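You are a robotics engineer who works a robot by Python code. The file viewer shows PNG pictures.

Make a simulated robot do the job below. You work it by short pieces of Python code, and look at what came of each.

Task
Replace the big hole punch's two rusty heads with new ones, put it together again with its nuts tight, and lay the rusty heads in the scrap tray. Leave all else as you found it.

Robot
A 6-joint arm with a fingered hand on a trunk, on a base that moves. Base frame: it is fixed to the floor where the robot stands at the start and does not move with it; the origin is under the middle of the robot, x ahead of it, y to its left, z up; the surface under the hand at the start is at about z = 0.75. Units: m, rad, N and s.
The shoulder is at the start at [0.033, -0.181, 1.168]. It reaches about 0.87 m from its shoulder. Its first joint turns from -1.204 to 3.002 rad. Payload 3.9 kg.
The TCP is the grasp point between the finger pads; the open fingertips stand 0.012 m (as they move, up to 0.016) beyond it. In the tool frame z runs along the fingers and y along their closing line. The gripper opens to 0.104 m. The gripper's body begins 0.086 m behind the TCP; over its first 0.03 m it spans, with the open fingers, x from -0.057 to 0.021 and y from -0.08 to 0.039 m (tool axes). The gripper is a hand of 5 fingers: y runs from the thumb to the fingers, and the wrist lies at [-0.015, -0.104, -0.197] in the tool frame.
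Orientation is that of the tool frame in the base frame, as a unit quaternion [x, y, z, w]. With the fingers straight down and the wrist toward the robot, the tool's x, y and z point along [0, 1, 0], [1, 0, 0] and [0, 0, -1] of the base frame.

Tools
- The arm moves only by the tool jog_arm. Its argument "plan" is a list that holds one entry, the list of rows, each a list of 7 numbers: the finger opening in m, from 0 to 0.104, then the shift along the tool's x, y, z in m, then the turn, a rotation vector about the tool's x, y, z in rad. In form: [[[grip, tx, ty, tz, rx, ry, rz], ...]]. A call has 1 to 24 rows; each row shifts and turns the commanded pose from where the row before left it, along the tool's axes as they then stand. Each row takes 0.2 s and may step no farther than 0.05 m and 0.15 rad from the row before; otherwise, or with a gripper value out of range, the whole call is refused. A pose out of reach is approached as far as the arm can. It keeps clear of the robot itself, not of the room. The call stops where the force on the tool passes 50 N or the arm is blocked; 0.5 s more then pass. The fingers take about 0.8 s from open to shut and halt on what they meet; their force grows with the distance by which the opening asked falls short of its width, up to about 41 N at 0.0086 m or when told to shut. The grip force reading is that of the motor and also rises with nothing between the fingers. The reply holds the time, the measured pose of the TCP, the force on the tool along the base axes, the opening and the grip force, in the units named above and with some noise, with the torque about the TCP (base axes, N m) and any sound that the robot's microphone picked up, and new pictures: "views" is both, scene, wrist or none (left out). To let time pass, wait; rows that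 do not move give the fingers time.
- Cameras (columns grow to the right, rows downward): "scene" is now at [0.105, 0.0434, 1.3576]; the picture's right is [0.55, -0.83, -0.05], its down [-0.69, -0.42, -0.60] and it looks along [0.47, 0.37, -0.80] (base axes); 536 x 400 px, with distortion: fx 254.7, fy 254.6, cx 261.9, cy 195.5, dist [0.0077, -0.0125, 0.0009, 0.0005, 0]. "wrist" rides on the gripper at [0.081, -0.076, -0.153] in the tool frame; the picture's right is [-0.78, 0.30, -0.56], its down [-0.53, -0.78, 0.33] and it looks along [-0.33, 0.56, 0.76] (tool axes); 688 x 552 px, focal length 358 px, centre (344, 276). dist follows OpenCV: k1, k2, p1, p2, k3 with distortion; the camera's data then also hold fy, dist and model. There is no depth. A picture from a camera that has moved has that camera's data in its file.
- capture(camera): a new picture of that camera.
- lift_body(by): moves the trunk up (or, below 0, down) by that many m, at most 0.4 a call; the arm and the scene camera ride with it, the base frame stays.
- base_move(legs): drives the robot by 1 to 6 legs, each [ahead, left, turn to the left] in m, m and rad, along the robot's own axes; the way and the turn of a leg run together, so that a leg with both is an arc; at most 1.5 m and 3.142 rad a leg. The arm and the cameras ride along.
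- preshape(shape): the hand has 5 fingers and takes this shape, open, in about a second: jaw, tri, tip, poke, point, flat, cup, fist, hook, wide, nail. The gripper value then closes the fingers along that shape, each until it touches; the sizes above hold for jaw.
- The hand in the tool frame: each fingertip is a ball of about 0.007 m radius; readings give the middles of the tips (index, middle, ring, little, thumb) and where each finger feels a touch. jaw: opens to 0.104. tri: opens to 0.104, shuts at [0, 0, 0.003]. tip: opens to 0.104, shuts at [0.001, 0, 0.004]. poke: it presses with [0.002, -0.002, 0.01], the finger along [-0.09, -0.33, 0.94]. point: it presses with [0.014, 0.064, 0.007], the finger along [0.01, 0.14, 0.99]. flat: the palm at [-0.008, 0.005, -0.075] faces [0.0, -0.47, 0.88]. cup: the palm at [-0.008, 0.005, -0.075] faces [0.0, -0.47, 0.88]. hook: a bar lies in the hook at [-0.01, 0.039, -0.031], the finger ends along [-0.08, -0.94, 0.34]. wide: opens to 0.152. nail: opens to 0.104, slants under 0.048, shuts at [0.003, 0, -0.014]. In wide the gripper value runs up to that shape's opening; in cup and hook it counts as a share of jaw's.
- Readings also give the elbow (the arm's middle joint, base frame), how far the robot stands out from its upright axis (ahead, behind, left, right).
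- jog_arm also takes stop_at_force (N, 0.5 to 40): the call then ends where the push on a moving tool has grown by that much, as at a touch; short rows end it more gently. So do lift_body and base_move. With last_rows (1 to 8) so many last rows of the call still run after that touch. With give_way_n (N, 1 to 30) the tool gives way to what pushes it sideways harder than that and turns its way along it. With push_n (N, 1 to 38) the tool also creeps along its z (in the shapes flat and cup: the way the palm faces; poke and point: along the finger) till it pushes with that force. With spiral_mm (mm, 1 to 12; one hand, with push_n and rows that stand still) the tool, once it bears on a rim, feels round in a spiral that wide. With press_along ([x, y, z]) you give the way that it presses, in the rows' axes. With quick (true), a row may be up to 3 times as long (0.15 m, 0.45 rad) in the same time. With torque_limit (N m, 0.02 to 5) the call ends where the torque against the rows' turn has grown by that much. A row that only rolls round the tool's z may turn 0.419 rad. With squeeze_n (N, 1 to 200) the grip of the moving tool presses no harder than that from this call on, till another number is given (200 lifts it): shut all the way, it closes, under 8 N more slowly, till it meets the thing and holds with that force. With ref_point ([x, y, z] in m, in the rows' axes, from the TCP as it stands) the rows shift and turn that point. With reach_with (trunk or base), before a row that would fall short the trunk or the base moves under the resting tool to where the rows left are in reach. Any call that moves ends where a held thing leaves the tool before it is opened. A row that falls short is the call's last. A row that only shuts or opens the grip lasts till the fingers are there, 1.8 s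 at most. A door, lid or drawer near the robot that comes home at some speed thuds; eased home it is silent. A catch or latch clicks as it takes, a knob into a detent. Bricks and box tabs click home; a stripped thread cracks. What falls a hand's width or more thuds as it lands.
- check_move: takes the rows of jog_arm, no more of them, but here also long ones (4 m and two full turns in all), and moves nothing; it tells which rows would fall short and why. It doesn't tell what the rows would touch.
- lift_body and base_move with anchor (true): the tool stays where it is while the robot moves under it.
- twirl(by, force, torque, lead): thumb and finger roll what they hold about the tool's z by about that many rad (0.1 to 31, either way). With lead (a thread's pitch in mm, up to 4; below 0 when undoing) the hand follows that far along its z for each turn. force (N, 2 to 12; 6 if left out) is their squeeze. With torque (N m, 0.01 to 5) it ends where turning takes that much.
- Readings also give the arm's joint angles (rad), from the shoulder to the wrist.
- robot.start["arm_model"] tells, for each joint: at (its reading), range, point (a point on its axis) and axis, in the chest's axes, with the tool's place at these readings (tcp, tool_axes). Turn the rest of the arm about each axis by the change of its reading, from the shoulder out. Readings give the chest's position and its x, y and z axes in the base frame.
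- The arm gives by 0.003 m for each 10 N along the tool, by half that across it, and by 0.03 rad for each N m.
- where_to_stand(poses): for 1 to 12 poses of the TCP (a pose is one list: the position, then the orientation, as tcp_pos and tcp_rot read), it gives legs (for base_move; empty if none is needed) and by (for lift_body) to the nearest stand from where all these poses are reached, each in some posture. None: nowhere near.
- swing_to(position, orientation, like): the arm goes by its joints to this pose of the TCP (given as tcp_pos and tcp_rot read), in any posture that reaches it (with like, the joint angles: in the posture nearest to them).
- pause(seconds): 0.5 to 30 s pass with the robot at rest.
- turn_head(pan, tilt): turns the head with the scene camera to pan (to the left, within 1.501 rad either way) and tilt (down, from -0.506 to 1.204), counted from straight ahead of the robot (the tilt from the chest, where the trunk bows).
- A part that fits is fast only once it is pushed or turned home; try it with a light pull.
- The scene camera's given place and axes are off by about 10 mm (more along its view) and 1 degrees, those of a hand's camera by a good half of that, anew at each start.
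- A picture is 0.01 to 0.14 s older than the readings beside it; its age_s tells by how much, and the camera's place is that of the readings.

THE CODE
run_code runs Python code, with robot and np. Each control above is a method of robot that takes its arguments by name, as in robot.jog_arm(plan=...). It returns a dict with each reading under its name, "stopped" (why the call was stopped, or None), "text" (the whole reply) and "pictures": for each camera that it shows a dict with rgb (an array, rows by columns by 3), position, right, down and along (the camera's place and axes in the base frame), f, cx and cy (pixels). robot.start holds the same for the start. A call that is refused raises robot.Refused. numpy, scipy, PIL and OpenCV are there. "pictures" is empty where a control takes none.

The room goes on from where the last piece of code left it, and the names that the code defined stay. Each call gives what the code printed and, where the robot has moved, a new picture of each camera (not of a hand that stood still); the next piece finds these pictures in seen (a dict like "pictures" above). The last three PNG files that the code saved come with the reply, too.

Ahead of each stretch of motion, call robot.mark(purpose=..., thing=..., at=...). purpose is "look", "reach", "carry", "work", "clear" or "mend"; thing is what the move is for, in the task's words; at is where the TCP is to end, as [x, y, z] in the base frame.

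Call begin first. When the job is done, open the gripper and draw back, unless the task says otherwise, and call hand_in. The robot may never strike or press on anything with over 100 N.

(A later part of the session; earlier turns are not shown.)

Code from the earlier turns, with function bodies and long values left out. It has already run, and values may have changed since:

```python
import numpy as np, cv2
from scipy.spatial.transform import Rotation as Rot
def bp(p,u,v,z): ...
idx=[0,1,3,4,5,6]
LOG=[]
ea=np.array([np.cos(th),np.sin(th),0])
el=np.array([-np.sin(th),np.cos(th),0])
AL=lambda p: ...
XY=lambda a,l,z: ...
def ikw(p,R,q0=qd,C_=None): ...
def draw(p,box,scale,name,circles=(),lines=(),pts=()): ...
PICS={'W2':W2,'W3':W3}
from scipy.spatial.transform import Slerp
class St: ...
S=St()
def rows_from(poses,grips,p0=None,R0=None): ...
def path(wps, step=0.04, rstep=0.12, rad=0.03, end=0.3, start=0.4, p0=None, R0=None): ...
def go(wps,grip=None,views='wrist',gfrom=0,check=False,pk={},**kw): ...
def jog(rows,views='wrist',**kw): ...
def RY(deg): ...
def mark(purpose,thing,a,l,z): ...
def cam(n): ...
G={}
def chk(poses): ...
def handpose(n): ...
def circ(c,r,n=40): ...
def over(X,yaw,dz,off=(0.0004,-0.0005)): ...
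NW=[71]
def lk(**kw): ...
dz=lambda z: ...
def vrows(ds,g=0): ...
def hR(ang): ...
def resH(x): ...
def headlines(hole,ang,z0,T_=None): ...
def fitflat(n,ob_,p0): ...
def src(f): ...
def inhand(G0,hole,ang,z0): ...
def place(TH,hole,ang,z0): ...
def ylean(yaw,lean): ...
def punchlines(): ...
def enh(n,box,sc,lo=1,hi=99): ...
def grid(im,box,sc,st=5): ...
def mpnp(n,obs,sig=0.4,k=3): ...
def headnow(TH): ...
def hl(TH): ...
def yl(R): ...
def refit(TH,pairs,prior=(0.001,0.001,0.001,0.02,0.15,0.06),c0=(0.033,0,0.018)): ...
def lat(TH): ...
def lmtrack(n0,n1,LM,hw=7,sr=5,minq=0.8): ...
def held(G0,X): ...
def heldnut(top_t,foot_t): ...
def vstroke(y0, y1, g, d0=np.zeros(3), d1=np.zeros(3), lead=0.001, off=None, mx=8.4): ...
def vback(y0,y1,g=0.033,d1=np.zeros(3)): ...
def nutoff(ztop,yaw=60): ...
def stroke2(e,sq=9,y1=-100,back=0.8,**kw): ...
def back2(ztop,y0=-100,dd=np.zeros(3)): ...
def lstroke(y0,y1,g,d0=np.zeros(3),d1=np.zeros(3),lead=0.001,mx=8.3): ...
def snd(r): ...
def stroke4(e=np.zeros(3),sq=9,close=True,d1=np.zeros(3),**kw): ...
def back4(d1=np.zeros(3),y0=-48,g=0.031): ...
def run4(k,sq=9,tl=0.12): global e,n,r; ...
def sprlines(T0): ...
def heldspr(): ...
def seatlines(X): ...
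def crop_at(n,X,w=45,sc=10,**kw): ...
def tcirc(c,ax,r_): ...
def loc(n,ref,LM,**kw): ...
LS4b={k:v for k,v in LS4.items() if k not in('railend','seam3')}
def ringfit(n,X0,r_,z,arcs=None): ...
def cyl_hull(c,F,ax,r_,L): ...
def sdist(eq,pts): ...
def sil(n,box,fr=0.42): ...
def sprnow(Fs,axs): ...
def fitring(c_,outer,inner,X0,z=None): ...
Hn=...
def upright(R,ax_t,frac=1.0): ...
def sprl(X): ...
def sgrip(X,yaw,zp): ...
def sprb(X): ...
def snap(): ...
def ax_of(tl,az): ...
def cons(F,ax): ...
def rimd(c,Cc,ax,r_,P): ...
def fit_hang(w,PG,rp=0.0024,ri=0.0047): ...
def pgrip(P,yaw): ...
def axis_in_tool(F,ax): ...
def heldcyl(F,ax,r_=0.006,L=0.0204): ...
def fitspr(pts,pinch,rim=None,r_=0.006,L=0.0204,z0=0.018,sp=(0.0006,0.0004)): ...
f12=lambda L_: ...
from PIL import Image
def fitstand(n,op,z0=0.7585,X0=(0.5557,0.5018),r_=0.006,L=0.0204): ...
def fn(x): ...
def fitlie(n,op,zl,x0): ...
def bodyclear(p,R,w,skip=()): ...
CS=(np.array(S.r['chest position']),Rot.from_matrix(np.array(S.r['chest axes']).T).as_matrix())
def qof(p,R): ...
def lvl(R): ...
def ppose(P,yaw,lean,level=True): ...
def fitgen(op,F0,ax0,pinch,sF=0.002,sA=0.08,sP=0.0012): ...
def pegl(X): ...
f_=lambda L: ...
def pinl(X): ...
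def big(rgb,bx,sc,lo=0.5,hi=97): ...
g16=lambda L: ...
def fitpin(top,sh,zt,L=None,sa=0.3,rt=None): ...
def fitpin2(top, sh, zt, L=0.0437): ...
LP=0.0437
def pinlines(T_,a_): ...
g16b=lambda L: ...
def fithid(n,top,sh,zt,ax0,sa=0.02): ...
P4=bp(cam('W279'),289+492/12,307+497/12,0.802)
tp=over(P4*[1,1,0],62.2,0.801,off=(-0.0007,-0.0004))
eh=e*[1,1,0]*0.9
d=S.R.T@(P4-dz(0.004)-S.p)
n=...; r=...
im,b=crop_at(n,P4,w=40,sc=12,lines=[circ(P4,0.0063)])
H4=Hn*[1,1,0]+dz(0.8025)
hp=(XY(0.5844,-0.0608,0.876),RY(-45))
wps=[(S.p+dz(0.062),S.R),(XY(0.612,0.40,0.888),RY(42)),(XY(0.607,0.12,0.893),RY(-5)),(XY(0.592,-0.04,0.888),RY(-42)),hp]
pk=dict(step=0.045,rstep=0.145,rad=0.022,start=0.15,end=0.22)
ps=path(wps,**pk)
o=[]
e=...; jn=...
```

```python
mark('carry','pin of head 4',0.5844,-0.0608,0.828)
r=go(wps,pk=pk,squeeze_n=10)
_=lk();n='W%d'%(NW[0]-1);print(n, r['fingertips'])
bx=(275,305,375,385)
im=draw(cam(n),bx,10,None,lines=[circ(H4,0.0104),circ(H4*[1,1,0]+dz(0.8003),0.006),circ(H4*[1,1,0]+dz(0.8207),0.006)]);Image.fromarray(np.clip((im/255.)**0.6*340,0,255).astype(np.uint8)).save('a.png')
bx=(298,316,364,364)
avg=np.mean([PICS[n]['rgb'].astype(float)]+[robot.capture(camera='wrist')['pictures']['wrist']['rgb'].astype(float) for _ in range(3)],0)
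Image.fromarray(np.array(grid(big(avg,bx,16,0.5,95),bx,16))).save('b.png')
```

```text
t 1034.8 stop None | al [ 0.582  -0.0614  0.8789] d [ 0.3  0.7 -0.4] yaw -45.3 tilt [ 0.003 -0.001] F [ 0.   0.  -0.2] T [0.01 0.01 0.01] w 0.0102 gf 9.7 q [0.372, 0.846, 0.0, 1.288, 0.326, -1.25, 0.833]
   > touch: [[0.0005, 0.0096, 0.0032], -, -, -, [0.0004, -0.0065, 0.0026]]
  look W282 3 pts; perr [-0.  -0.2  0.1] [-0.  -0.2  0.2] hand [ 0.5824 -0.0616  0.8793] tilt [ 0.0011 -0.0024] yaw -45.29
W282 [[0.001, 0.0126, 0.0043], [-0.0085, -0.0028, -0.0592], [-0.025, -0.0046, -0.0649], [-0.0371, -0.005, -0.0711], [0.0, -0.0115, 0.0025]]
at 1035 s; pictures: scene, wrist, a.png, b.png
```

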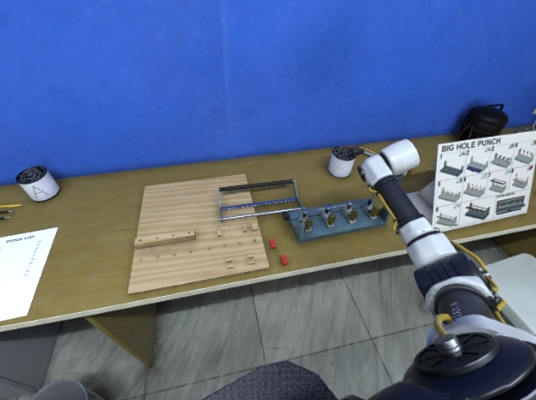

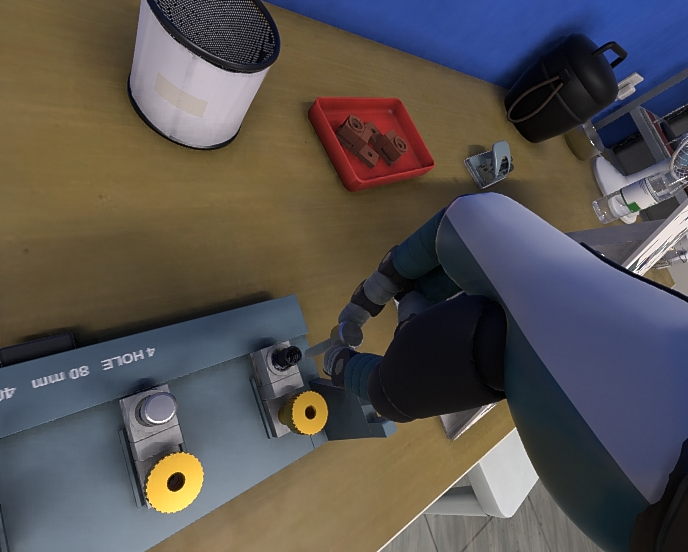

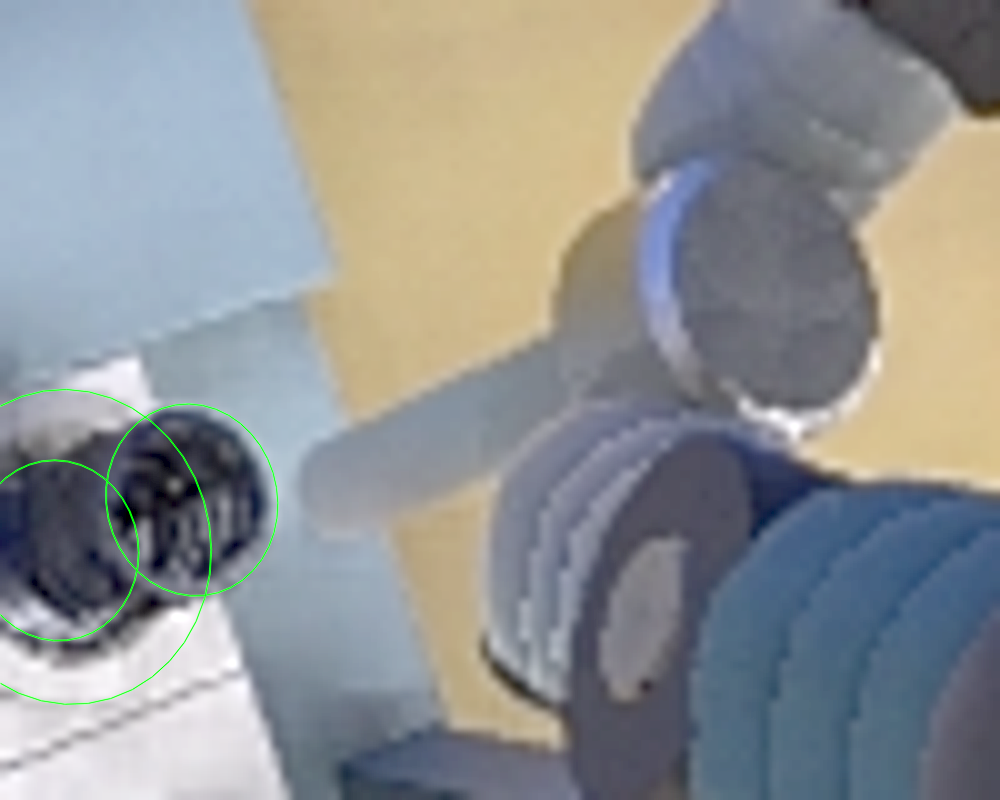

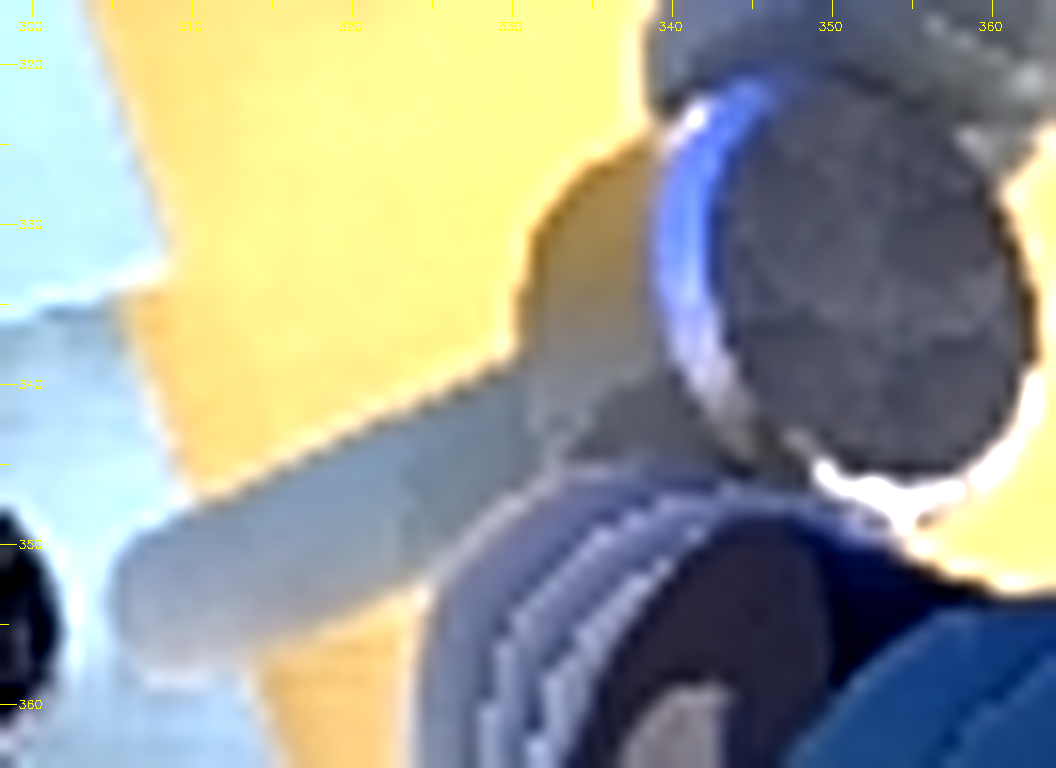

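```python
Tp,ap=fitpin2(g16([(712,250),(728,160),(772,100),(840,82),(915,115),(985,195),(1030,290),(1030,375),(985,450),(910,477),(825,455),(750,370)]),g16([(490,365),(400,408),(300,458),(200,505),(140,535),(110,580),(113,630),(140,670),(185,683),(260,660),(340,628),(400,600)]),-0.0015)
tip=Tp+ap*LP
print({k:AL(v) for k,v in LS4b.items()})
for k in range(214,228): 
    k='W%d'%k;print(k,AL(handpose(k)[0]),np.round(yl(handpose(k)[1]),1))
```

```text
top [-0.4  3.  -1.5] ax [ 0.002 -0.08   0.997] tip [-0.3 -0.5 42.1] r 3.01 0.12
{'nut3': array([0.5479, 0.0193, 0.816 ]), 'pin3': array([0.5833, 0.019 , 0.829 ]), 'hole': array([0.6169, 0.0204, 0.7795]), 't80': array([0.6174, 0.0452, 0.7795]), 'ledge': array([ 0.6279, -0.1005,  0.7795]), 'tab3': array([0.5378, 0.0343, 0.776 ]), 'post': array([ 0.5272, -0.0969,  0.844 ]), 'clip': array([0.6398, 0.0431, 0.772 ]), 'speck': array([0.7046, 0.0552, 0.75  ])}
W214 [0.5554 0.4549 0.8033] [34.9 -0. ]
W215 [0.5552 0.4524 0.7759] [34.9  0. ]
W216 [0.5556 0.4524 0.7766] [34.9  0. ]
W217 [0.5558 0.4524 0.808 ] [34.9  0. ]
W218 [ 0.584  -0.0623  0.8342] [-44.8   0.2]
W219 [ 0.5821 -0.0621  0.8177] [-44.8   0.1]
W220 [ 0.5818 -0.0614  0.8494] [-44.8   0.2]
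W221 [ 0.5847 -0.0632  0.8182] [-44.7   0.2]
W222 [ 0.5844 -0.0632  0.8184] [-44.8   0.2]
W223 [ 0.585  -0.0629  0.8181] [-44.8   6.1]
W224 [ 0.5844 -0.0627  0.822 ] [-44.8   6.2]
W225 [ 0.5855 -0.0611  0.822 ] [-44.9   6.1]
W226 [ 0.585  -0.0618  0.8174] [-44.9   6.3]
W227 [ 0.5843 -0.0614  0.8166] [-44.9   6.1]
at 1035 s; pictures: none, as the robot has not moved
```

```python
loc('W282','W218',LS4b)
print('tip',AL(S.p+S.R@tip),'axis',AL(-S.R@ap))
Rn=upright(S.R,-ap,0.92)
Xt=H4*[1,1,0]+dz(0.8238)
tw=S.p+S.R@tip
sl=Slerp([0,1],Rot.from_matrix([S.R,Rn]))
ps=[]
for k,z_ in ((0.5,0.2),(0.9,0.55),(0.9,0.85),(0.9,1)):
    Rk=sl(min(1,k/0.9)).as_matrix();X=tw+(Xt-tw)*[k,k,z_];ps.append((X-Rk@tip,Rk))
r=jog(rows_from(ps,[0]*len(ps)))
_=lk();n='W%d'%(NW[0]-1);print(n, r['fingertips']);loc(n,'W218',LS4b)
print('tip',AL(S.p+S.R@tip),'axis',AL(-S.R@ap),'seat',AL(H4))
bx=(275,310,370,380)
im=draw(cam(n),bx,11,None,lines=pinlines(Tp,ap)+[circ(H4,0.0104),circ(H4*[1,1,0]+dz(0.8207),0.006)]);Image.fromarray(np.clip((im/255.)**0.6*340,0,255).astype(np.uint8)).save('a.png')
```

```text
['nut3', 'hole', 't80', 'tab3', 'clip', 'speck'] res [[-0.0, -0.0], [0.0, -0.1], [-0.0, -0.1], [-0.0, 0.0], [0.1, 0.6], [-0.0, -0.3]] hand [ 0.5822 -0.0615  0.8794] yaw -45.31 tilt [ 0.0014 -0.0023]
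tip [ 0.5817 -0.0615  0.8373] axis [ 0.0537 -0.0555  0.997 ]
t 1036.1 stop None | al [ 0.5814 -0.0596  0.8653] d [ 0.3  1.1 -0.2] yaw -45.3 tilt [ 0.05  -0.057] F [ 0.  -0.4  0.6] T [0.   0.02 0.02] w 0.0102 gf 9.3 q [0.302, 0.826, 0.0, 1.319, 0.239, -1.175, 0.904]
   > touch: [[-0.0005, 0.0088, 0.004], -, -, -, [-0.0006, -0.0055, 0.0032]]
  look W283 4 pts; perr [ 0.1  0.3 -0.2] [-0.2 -0.2  0.6] hand [ 0.582  -0.0581  0.8649] tilt [ 0.0496 -0.0554] yaw -45.27
W283 [[0.001, 0.0126, 0.0043], [-0.0085, -0.0028, -0.0592], [-0.025, -0.0046, -0.0649], [-0.0371, -0.005, -0.0711], [0.0, -0.0115, 0.0025]]
['nut3', 'hole', 't80', 'tab3', 'clip', 'speck'] res [[0.1, -0.3], [-0.1, 0.2], [-0.2, 0.2], [-0.2, 0.2], [0.5, -0.1], [-0.0, -0.1]] hand [ 0.5819 -0.058   0.865 ] yaw -45.33 tilt [ 0.0489 -0.0543]
tip [ 0.5834 -0.0602  0.823 ] axis [ 0.0061 -0.0036  1.    ] seat [ 0.5844 -0.0608  0.8025]
at 1036 s; pictures: scene, wrist, a.png
```

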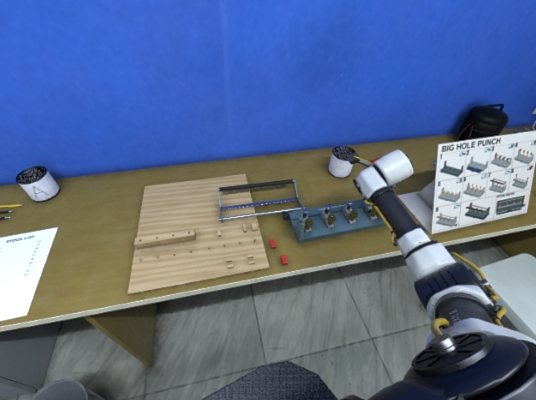

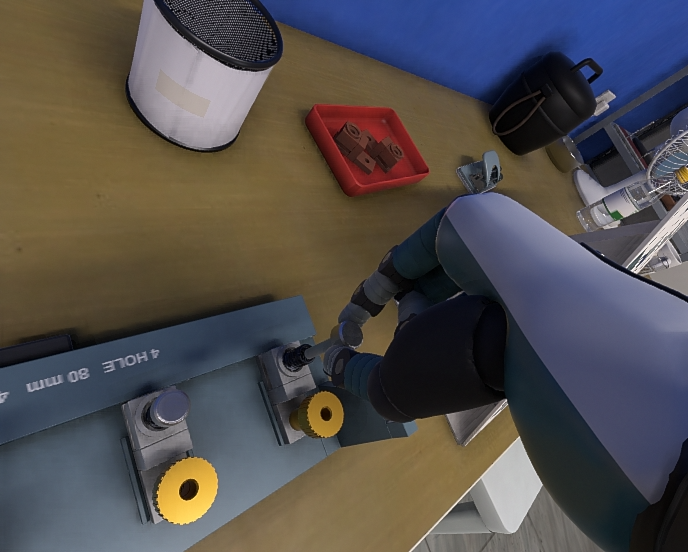

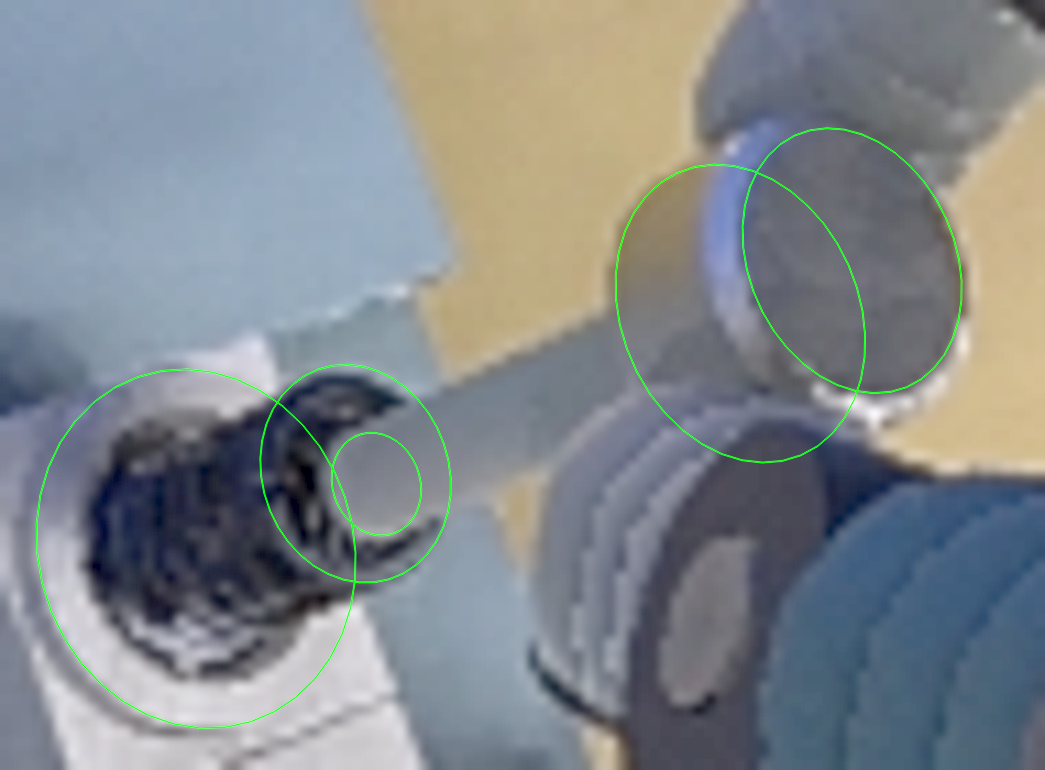

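```python
rows=[[0]+list(S.R.T@(ea*0.0007+el*-0.0005+dz(-0.0005)))+[0,0,0]]+vrows([-0.0025,-0.005,-0.005,-0.005,-0.0022])
r=jog(rows,stop_at_force=2)
_=lk();n='W%d'%(NW[0]-1);print(n, r['fingertips']);loc(n,'W218',LS4b)
print('tip',AL(S.p+S.R@tip),'axis',AL(-S.R@ap),'seat',AL(H4))
bx=(280,310,370,380)
im=draw(cam(n),bx,11,None,lines=pinlines(Tp,ap)+[circ(H4,0.0104),circ(H4*[1,1,0]+dz(0.8207),0.006)]);Image.fromarray(np.clip((im/255.)**0.6*340,0,255).astype(np.uint8)).save('a.png')
bx=(298,316,364,364)
Image.fromarray(np.array(grid(big(PICS[n]['rgb'],bx,16,0.5,95),bx,16))).save('b.png')
```

```text
t 1037.7 stop None | al [ 0.5821 -0.06    0.8442] d [0.2 2.1 0.1] yaw -45.3 tilt [ 0.049 -0.056] F [-0.3 -0.  -0.3] T [-0.03  0.03 -0.01] w 0.009 gf 9.8 q [0.309, 0.791, 0.0, 1.262, 0.209, -1.124, 0.895]
   > touch: [[0.0014, 0.0081, 0.004], -, -, -, [0.0007, -0.007, 0.003]]
  look W284 4 pts; perr [ 0.5  0.5 -0. ] [-0.  -0.5  0.6] hand [ 0.583  -0.0586  0.8444] tilt [ 0.0492 -0.0548] yaw -45.25
W284 [[0.0009, 0.011, 0.0038], [-0.0085, -0.0028, -0.0592], [-0.0258, -0.0043, -0.066], [-0.0371, -0.005, -0.0711], [-0.0004, -0.0121, 0.0029]]
['nut3', 'hole', 't80', 'ledge', 'tab3', 'clip', 'speck'] res [[0.6, -1.1], [-0.3, 0.2], [-0.3, 0.3], [0.0, 0.0], [-0.5, 0.3], [0.7, -0.4], [0.0, 0.0]] hand [ 0.583  -0.0586  0.8446] yaw -45.32 tilt [ 0.0478 -0.0529]
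tip [ 0.5844 -0.0607  0.8026] axis [ 0.0073 -0.005   1.    ] seat [ 0.5844 -0.0608  0.8025]
at 1038 s; pictures: scene, wrist, a.png, b.png
```

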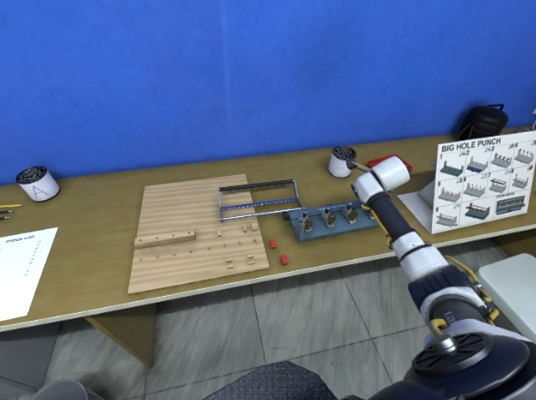

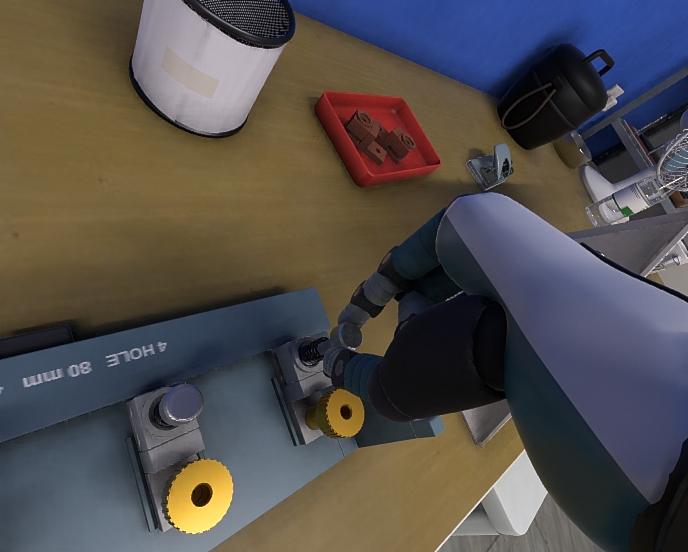

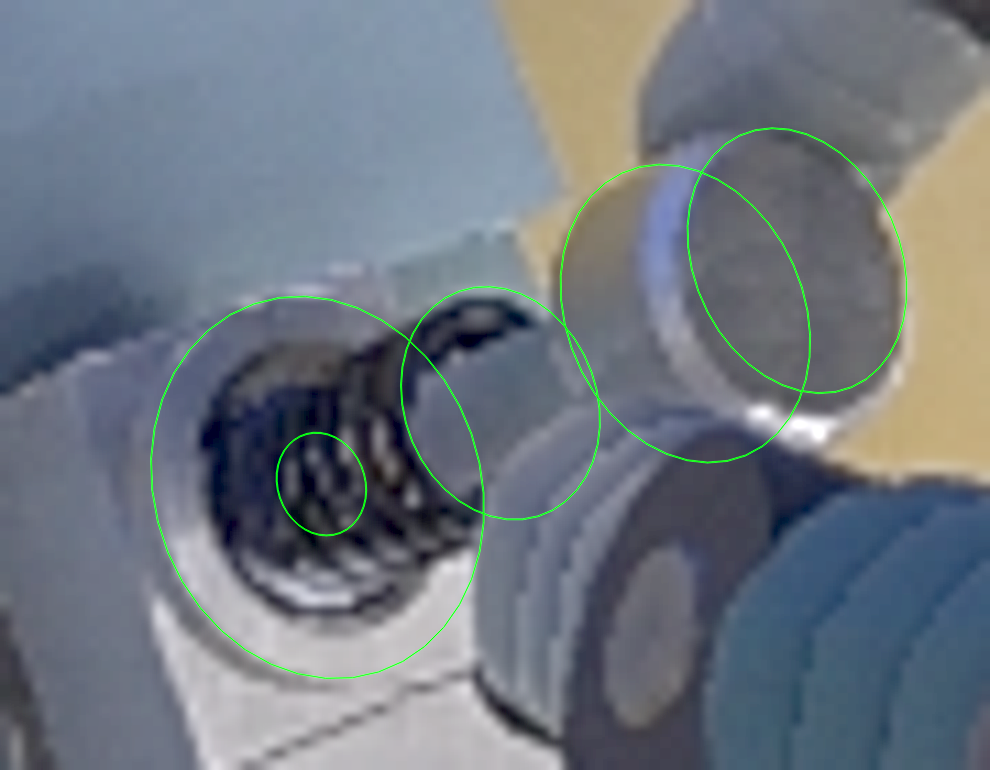

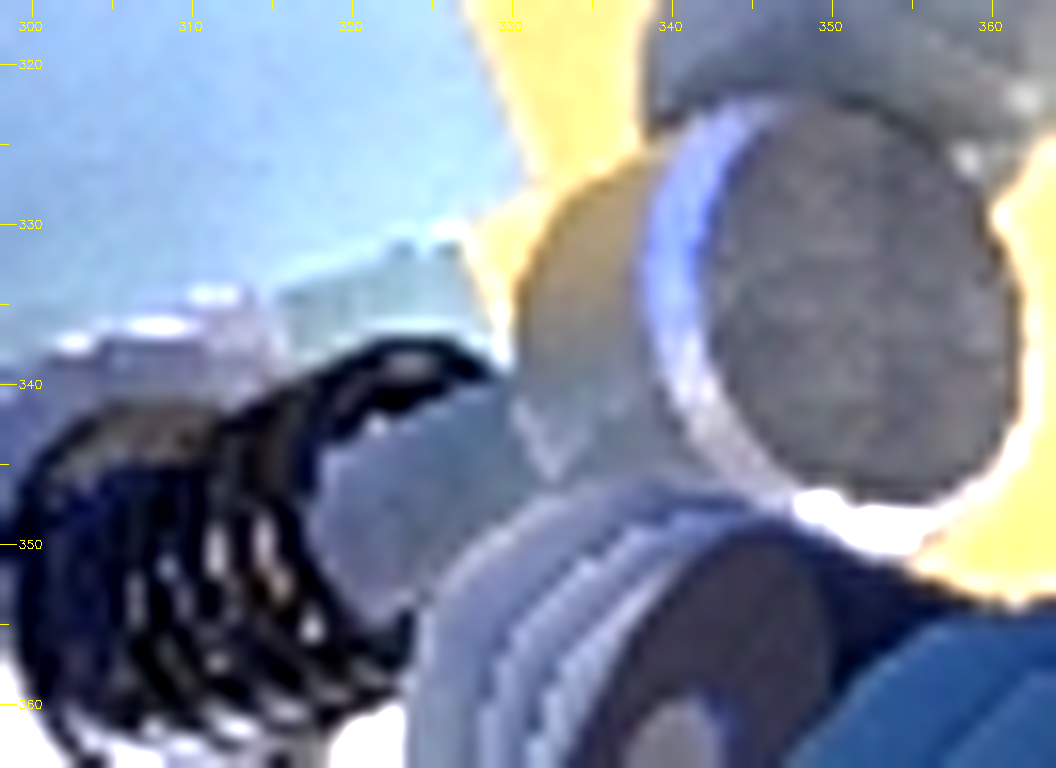

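```python
r=jog(vrows([-0.0015,-0.0015,-0.0015,-0.003,-0.004,-0.003,-0.0015]),stop_at_force=2.5)
_=lk();n='W%d'%(NW[0]-1);print(n, r['fingertips']);loc(n,'W218',LS4b)
print('tip',AL(S.p+S.R@tip),'top',AL(S.p+S.R@Tp),'seat',AL(H4))
bx=(285,305,375,380)
im=draw(cam(n),bx,11,None,lines=pinlines(Tp,ap)+[circ(H4,0.0104),circ(H4*[1,1,0]+dz(0.8207),0.006)]);Image.fromarray(np.clip((im/255.)**0.6*340,0,255).astype(np.uint8)).save('a.png')
```

```text
t 1039.3 stop stopped in row 6: the force on the tool changed by as much as was asked; the commanded pose now lies on the row's line, as far along as the tool got | al [ 0.583  -0.0607  0.8389] d [-0.5  3.  -0.7] yaw -45.3 tilt [ 0.049 -0.055] F [-0.  -0.1 -0.4] T [-0.01 -0.01  0.03] w 0.0089 gf 9.8 q [0.314, 0.782, 0.0, 1.244, 0.201, -1.11, 0.892]
   > touch: [[0.0003, 0.0084, 0.004], -, -, -, [-0.0003, -0.0075, 0.0033]]
   > stopped in row 6: the force on the tool changed by as much as was asked; the commanded pose now lies on the row's line, as far along as the tool got
  look W285 2 pts; perr [0. 0. 0.] [0. 0. 0.] hand [ 0.5834 -0.0598  0.8386] tilt [ 0.0483 -0.055 ] yaw -45.32
W285 [[0.0009, 0.011, 0.0038], [-0.0085, -0.0028, -0.0592], [-0.0258, -0.0043, -0.066], [-0.0371, -0.005, -0.0711], [-0.0004, -0.0121, 0.0029]]
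['nut3', 'hole', 't80', 'ledge', 'tab3', 'clip'] res [[0.8, -0.9], [-0.2, 0.3], [-0.4, 0.3], [0.0, 0.1], [-0.4, 0.2], [0.5, -0.6]] hand [ 0.5837 -0.0596  0.8389] yaw -45.34 tilt [ 0.0475 -0.0524]
tip [ 0.5851 -0.0617  0.7969] top [ 0.5855 -0.0619  0.8406] seat [ 0.5844 -0.0608  0.8025]
at 1039 s; pictures: scene, wrist, a.png
```

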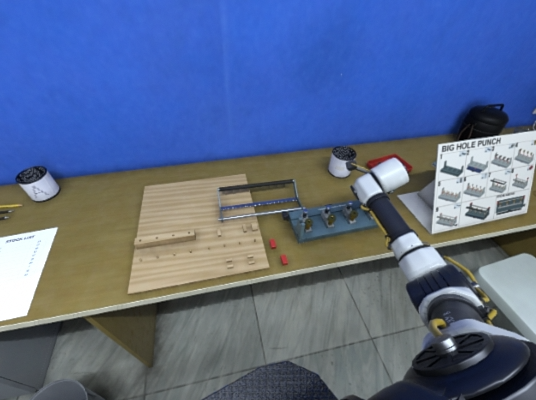

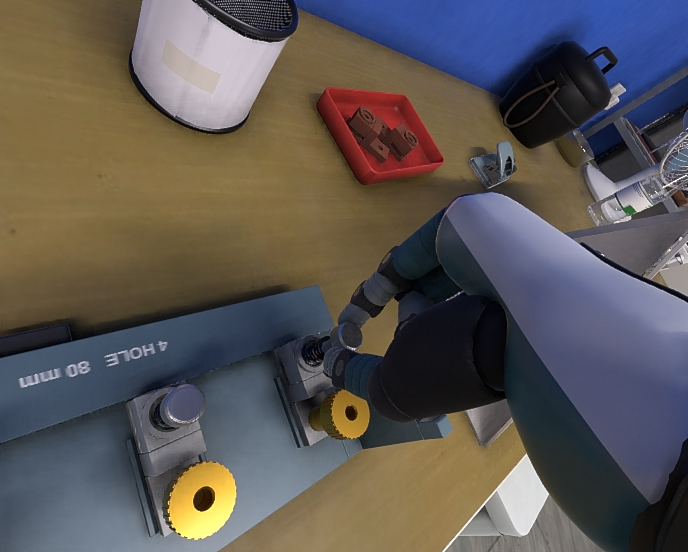

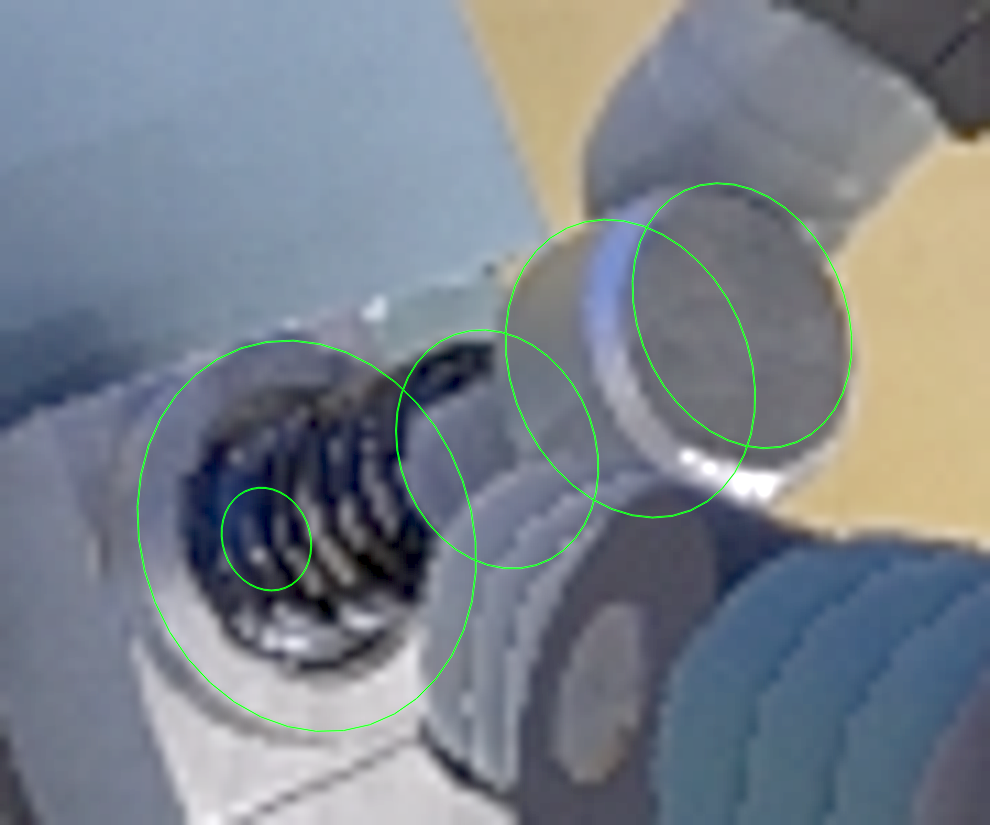

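```python
rows=[[0]+list(S.R.T@(ea*-0.0003+el*0.0004+dz(-0.0015)))+[0,0,0]]+vrows([-0.0025,-0.003,-0.0022,-0.001])
r=jog(rows,stop_at_force=3.5,squeeze_n=6)
_=lk();n='W%d'%(NW[0]-1);print(n, r['fingertips']);loc(n,'W218',LS4b)
print('tip',AL(S.p+S.R@tip),'top',AL(S.p+S.R@Tp),'seat',AL(H4))
bx=(285,305,375,380)
im=draw(cam(n),bx,11,None,lines=pinlines(Tp,ap)+[circ(H4,0.0104)]);Image.fromarray(np.clip((im/255.)**0.6*340,0,255).astype(np.uint8)).save('a.png')
```

```text
t 1040.5 stop None | al [ 0.5819 -0.0602  0.8296] d [ 2.4  1.6 -0. ] yaw -45.3 tilt [ 0.049 -0.056] F [ 0.9  0.6 -0.9] T [ 0.02 -0.   -0.01] w 0.0119 gf 6.0 q [0.312, 0.768, 0.0, 1.223, 0.187, -1.087, 0.894]
   > touch: [[0.0018, 0.0077, 0.0032], -, -, -, [0.0008, -0.0069, 0.0026]]
  look W286 1 pts; perr [0. 0. 0.] [0. 0. 0.] hand [ 0.5831 -0.0596  0.8297] tilt [ 0.0491 -0.055 ] yaw -45.31
W286 [[0.0012, 0.0127, 0.0031], [-0.0085, -0.0028, -0.0592], [-0.0258, -0.0043, -0.066], [-0.0371, -0.005, -0.0711], [0.001, -0.0117, 0.0028]]
['nut3', 'hole', 't80', 'clip'] res [[0.5, -0.3], [-0.6, 0.7], [-0.9, 0.5], [0.4, -0.9]] hand [ 0.5832 -0.0591  0.8296] yaw -45.09 tilt [ 0.0487 -0.0534]
tip [ 0.5847 -0.0612  0.7876] top [ 0.585  -0.0614  0.8313] seat [ 0.5844 -0.0608  0.8025]
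at 1041 s; pictures: scene, wrist, a.png
```

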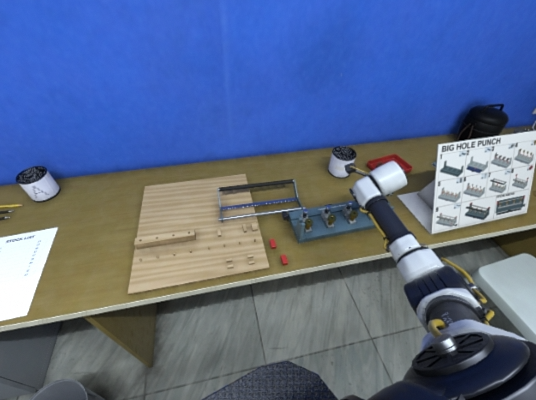

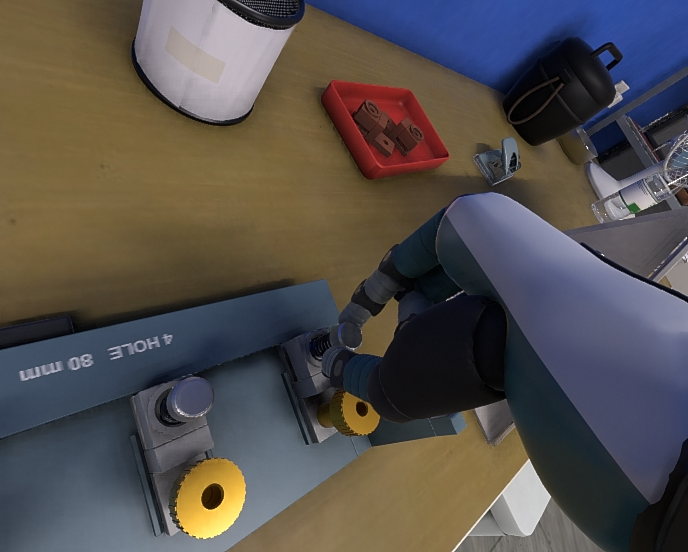

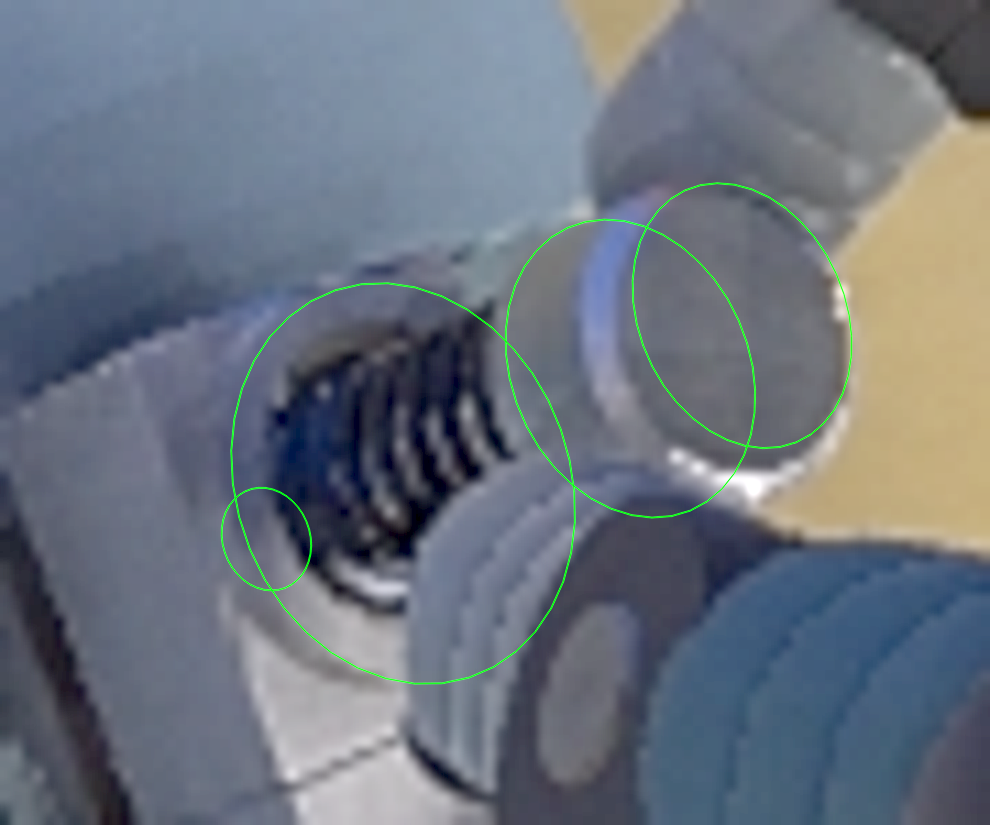

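```python
r=jog(vrows([-0.0012]),squeeze_n=3,views=None)
mark('clear','pin of head 4',0.5832,-0.059,0.8284)
r=jog([[0.018,0,0,0,0,0,0],[0.026,0,0,0,0,0,0]])
_=lk();n='W%d'%(NW[0]-1);print(n, r['fingertips']);loc(n,'W218',LS4b)
Xp=H4*[1,1,0]+dz(0.829)
bx=(295,305,385,380)
im=draw(cam(n),bx,11,None,lines=[circ(H4,0.0104),circ(Xp,0.0063)]);Image.fromarray(np.clip((im/255.)**0.6*340,0,255).astype(np.uint8)).save('a.png')
for k in ['lever','lever_park']: print(k,AL(G[k][0]),yl(G[k][1]),AL(G[k][1][:,2]),AL(G[k][1][:,0]))
for k in range(17,26):
    k='W%d'%k;print(k,AL(handpose(k)[0]),np.round(yl(handpose(k)[1]),1),AL(handpose(k)[1][:,2]))
for i,(t,r_) in enumerate(LOG[:36]):
    if 44<r_['clock']<69:
        print(i,r_['clock'],r_['shape'],AL(r_['tcp_pos']),r_['grip_width'],r_['grip_force'],AL(r_['force']).round(1),AL(r_['ft_torque']).round(2),r_['stopped'])
```

```text
t 1041.2 stop None | al [ 0.583  -0.0596  0.8288] d [-0.1  2.  -0.2] yaw -45.3 tilt [ 0.05  -0.056] F [ 0.2 -0.4  0.4] T [-0.01  0.   -0.02] w 0.0117 gf 3.3 q [0.316, 0.764, 0.0, 1.218, 0.183, -1.084, 0.892]
   > touch: [[0.0013, 0.0087, 0.0038], -, -, -, [0.0009, -0.0066, 0.0032]]
t 1042.7 stop None | al [ 0.5825 -0.0597  0.8287] d [ 0.3  2.1 -0.1] yaw -45.3 tilt [ 0.048 -0.056] F [-0.4  0.1  0.3] T [-0.02 -0.03  0.01] w 0.0256 gf 0.0 q [0.316, 0.764, 0.0, 1.218, 0.183, -1.086, 0.892]
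   > mean force: [0.06, -0.04, 0.06]
  look W287 2 pts; perr [0. 0. 0.] [0. 0. 0.] hand [ 0.583  -0.0587  0.8288] tilt [ 0.0487 -0.0549] yaw -45.32
W287 [[-0.0001, 0.0202, 0.004], [-0.0088, -0.0038, -0.0473], [-0.0252, -0.0074, -0.0572], [-0.0353, -0.0095, -0.0634], [-0.0001, -0.0212, 0.0029]]
['nut3', 'hole', 't80', 'tab3', 'clip'] res [[1.3, -1.2], [-0.2, 0.4], [-0.4, 0.5], [-0.5, 0.2], [0.6, -0.7]] hand [ 0.5833 -0.0584  0.8288] yaw -45.32 tilt [ 0.0478 -0.0525]
lever [0.5843 0.0606 0.8324] (np.float64(-0.0), np.float64(-0.4)) [ 0.0026  0.0066 -1.    ] [0.0001 1.     0.0066]
lever_park [0.7044 0.3017 0.7598] (np.float64(0.1), np.float64(-2.3)) [-0.0077  0.0399 -0.9992] [-0.0021  0.9992  0.04  ]
W17 [0.5787 0.0601 0.9045] [-0.1 -0. ] [ 0.0064  0.0008 -1.    ]
W18 [0.5822 0.0592 0.8385] [-0.2  0.1] [-0.001  -0.0021 -1.    ]
W19 [0.5844 0.0603 0.8411] [-0.1  0.3] [-0.004  -0.0054 -1.    ]
W20 [0.5834 0.0597 0.8324] [-0.  -0.4] [ 0.0022  0.0072 -1.    ]
W21 [0.5852 0.0596 0.8641] [-0.1 -0.4] [ 0.0021  0.0066 -1.    ]
W22 [0.7025 0.2988 0.7755] [ 0.3 -2.4] [-0.003   0.0411 -0.9992]
W23 [0.7056 0.3013 0.7616] [ 0.2 -2.3] [-0.006   0.0408 -0.9992]
W24 [0.7056 0.3011 0.7619] [ 0.3 -2.3] [-0.0034  0.0407 -0.9992]
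W25 [0.5852 0.0989 0.8756] [ 0.3 -0.5] [-0.0017  0.0091 -1.    ]
21 45.2 tip [0.5787 0.0609 0.9043] 0.0444 0.1 [ 0.3 -0.6 -0.3] [-0.01 -0.02  0.  ] None
22 46.1 tri [0.5788 0.0607 0.9044] 0.1016 0.0 [ 0.  -0.4 -0.2] [-0.04 -0.   -0.05] None
23 47.6 tri [0.581  0.0589 0.8735] 0.0296 0.2 [-0.1 -0.2  0.2] [ 0.01 -0.    0.  ] None
24 49.7 tri [0.5829 0.0589 0.8383] 0.0276 0.1 [-2.1 -0.6  0.3] [ 0.02 -0.11 -0.04] None
25 51.2 tri [0.5843 0.0609 0.8419] 0.0111 34.8 [-0.6 -1.7  5.2] [-0.04  0.1  -0.09] None
26 53.1 tri [0.5849 0.0617 0.8411] 0.0248 0.0 [-5.4  1.5  0.2] [-0.04 -0.16  0.02] None
27 54.0 tri [0.5832 0.0595 0.8321] 0.0253 0.1 [-1.4 -0.2  0.9] [ 0.02 -0.04 -0.02] None
28 55.1 tri [0.5829 0.0598 0.8321] 0.0152 28.2 [-4.1  0.9  0.1] [ 0.02 -0.06 -0.02] None
29 57.0 tri [0.5847 0.0602 0.8638] 0.0144 28.0 [ 0.1 -0.1 -5.8] [-0.02 -0.03 -0.02] None
30 61.3 tri [0.7023 0.2994 0.7756] 0.0145 27.7 [ 0.3 -0.3 -6.1] [ 0.06 -0.02  0.02] None
31 63.4 tri [0.705  0.3016 0.7611] 0.0146 27.7 [-0.9  0.8 -3.1] [ 0.04  0.03 -0.04] stopped in row 8: the force on the tool changed by as much as was asked; the commanded pose now lies on the row's line, as far along as the tool got
32 64.5 tri [0.7045 0.3012 0.7609] 0.0217 0.1 [ 0.6 -0.2 -0.4] [ 0.01  0.03 -0.02] None
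33 67.3 tri [0.5847 0.0986 0.8754] 0.0232 0.0 [-0.2 -0.8 -0.5] [ 0.03 -0.02  0.  ] None
34 68.2 tip [0.5849 0.0987 0.8755] 0.0965 0.0 [ 0.4 -0.2 -0.8] [ 0.01  0.01 -0.02] None
at 1043 s; pictures: scene, wrist, a.png
```

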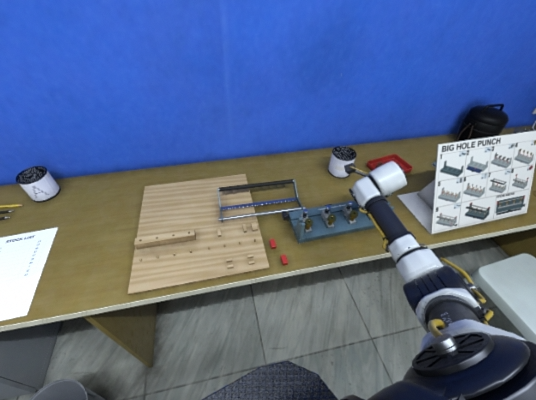

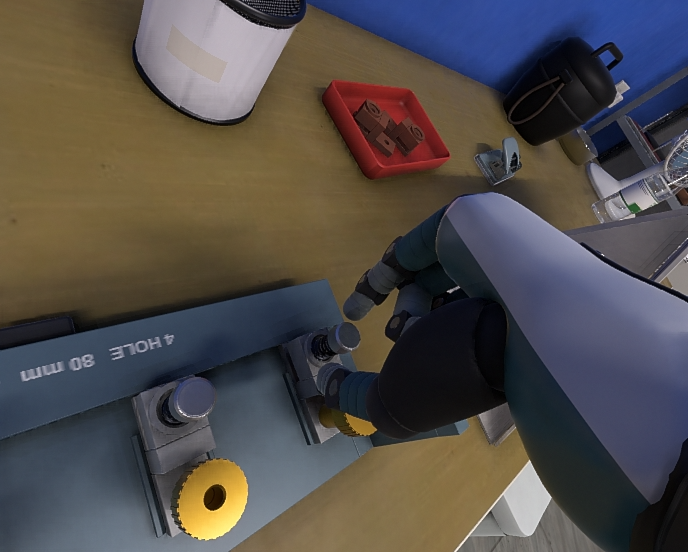

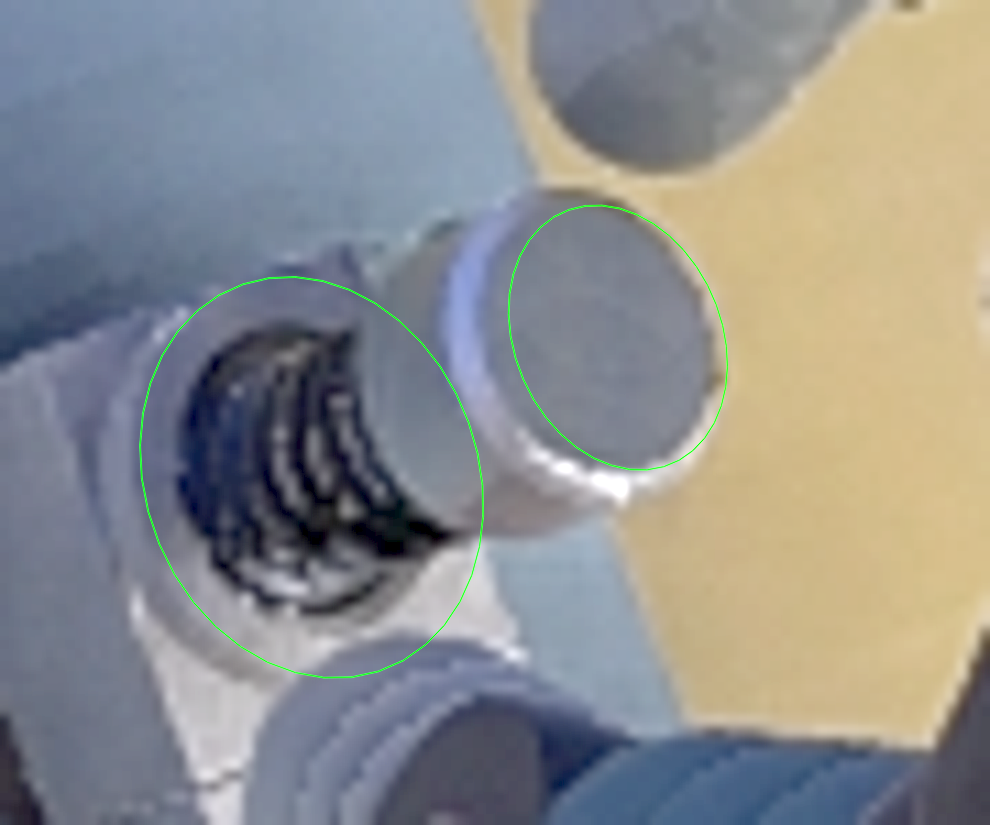

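```python
ims=[np.clip((PICS[k]['rgb']/255.)**0.75*290,0,255).astype(np.uint8) for k in ['W17','W20','W21','W22']]
Image.fromarray(np.vstack([np.hstack(ims[:2]),np.hstack(ims[2:])])).save('a.png')
ims=[np.clip((PICS[k]['rgb']/255.)**0.75*290,0,255).astype(np.uint8) for k in ['W23','W24','W25','W18']]
Image.fromarray(np.vstack([np.hstack(ims[:2]),np.hstack(ims[2:])])).save('b.png')
for i in (23,24,26,27,28,29,31,32):
    r_=LOG[i][1];print(i,[l for l in r_['text'].split('\n') if l.startswith(('touch','fingertips'))])
```

```text
23 ['fingertips: [[0.008, 0.0199, 0.0035], [-0.009, 0.0199, 0.0038], [-0.0244, -0.0074, -0.0554], [-0.0373, -0.0084, -0.062], [0.0002, -0.0222, 0.0032]]']
24 ['fingertips: [[0.0079, 0.0208, 0.0044], [-0.0084, 0.021, 0.0037], [-0.0244, -0.0074, -0.0554], [-0.0373, -0.0084, -0.062], [0.0002, -0.0222, 0.0032]]', 'touch: [-, [-0.0085, 0.056, -0.0315], -, -, -]']
26 ['fingertips: [[0.0088, 0.0196, 0.004], [-0.0092, 0.0186, 0.0035], [-0.0258, -0.0074, -0.0555], [-0.036, -0.0084, -0.0609], [0.0, -0.0221, 0.0037]]', 'touch: [-, [-0.0093, 0.0537, -0.0298], -, -, -]']
27 ['fingertips: [[0.0088, 0.0196, 0.004], [-0.0073, 0.0221, 0.0036], [-0.0258, -0.0074, -0.0555], [-0.036, -0.0084, -0.0609], [0.001, -0.0212, 0.0024]]', 'touch: [-, [-0.0088, 0.0572, -0.0348], -, -, -]']
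28 ['fingertips: [[0.0088, 0.0126, 0.0021], [-0.0095, 0.0125, 0.0019], [-0.0247, -0.007, -0.0625], [-0.0356, -0.0081, -0.0674], [0.0, -0.0111, 0.0005]]', 'touch: [[0.0098, 0.0082, 0.0026], [-0.0102, 0.0074, 0.0015], -, -, [-0.0001, -0.0058, 0.0006]]']
29 ['fingertips: [[0.0082, 0.0114, 0.0032], [-0.0096, 0.0129, 0.002], [-0.0246, -0.0043, -0.0665], [-0.0372, -0.0046, -0.0709], [0.0, -0.0111, 0.0005]]', 'touch: [[0.0092, 0.0083, 0.0023], [-0.0098, 0.0078, 0.0024], -, -, [-0.0002, -0.0058, 0.0012]]']
31 ['fingertips: [[0.007, 0.012, 0.0029], [-0.0101, 0.0115, 0.0022], [-0.0246, -0.0043, -0.0665], [-0.0372, -0.0046, -0.0709], [0.0, -0.0111, 0.0005]]', 'touch: [[0.0074, 0.0081, 0.0031], [-0.0095, 0.0073, 0.0021], -, -, [-0.0003, -0.0057, 0.0012]]']
32 ['fingertips: [[0.0083, 0.0159, 0.0044], [-0.0089, 0.016, 0.0025], [-0.0254, -0.0064, -0.0603], [-0.0359, -0.007, -0.067], [0.0008, -0.0161, 0.0022]]']
at 1043 s; pictures: a.png, b.png
```

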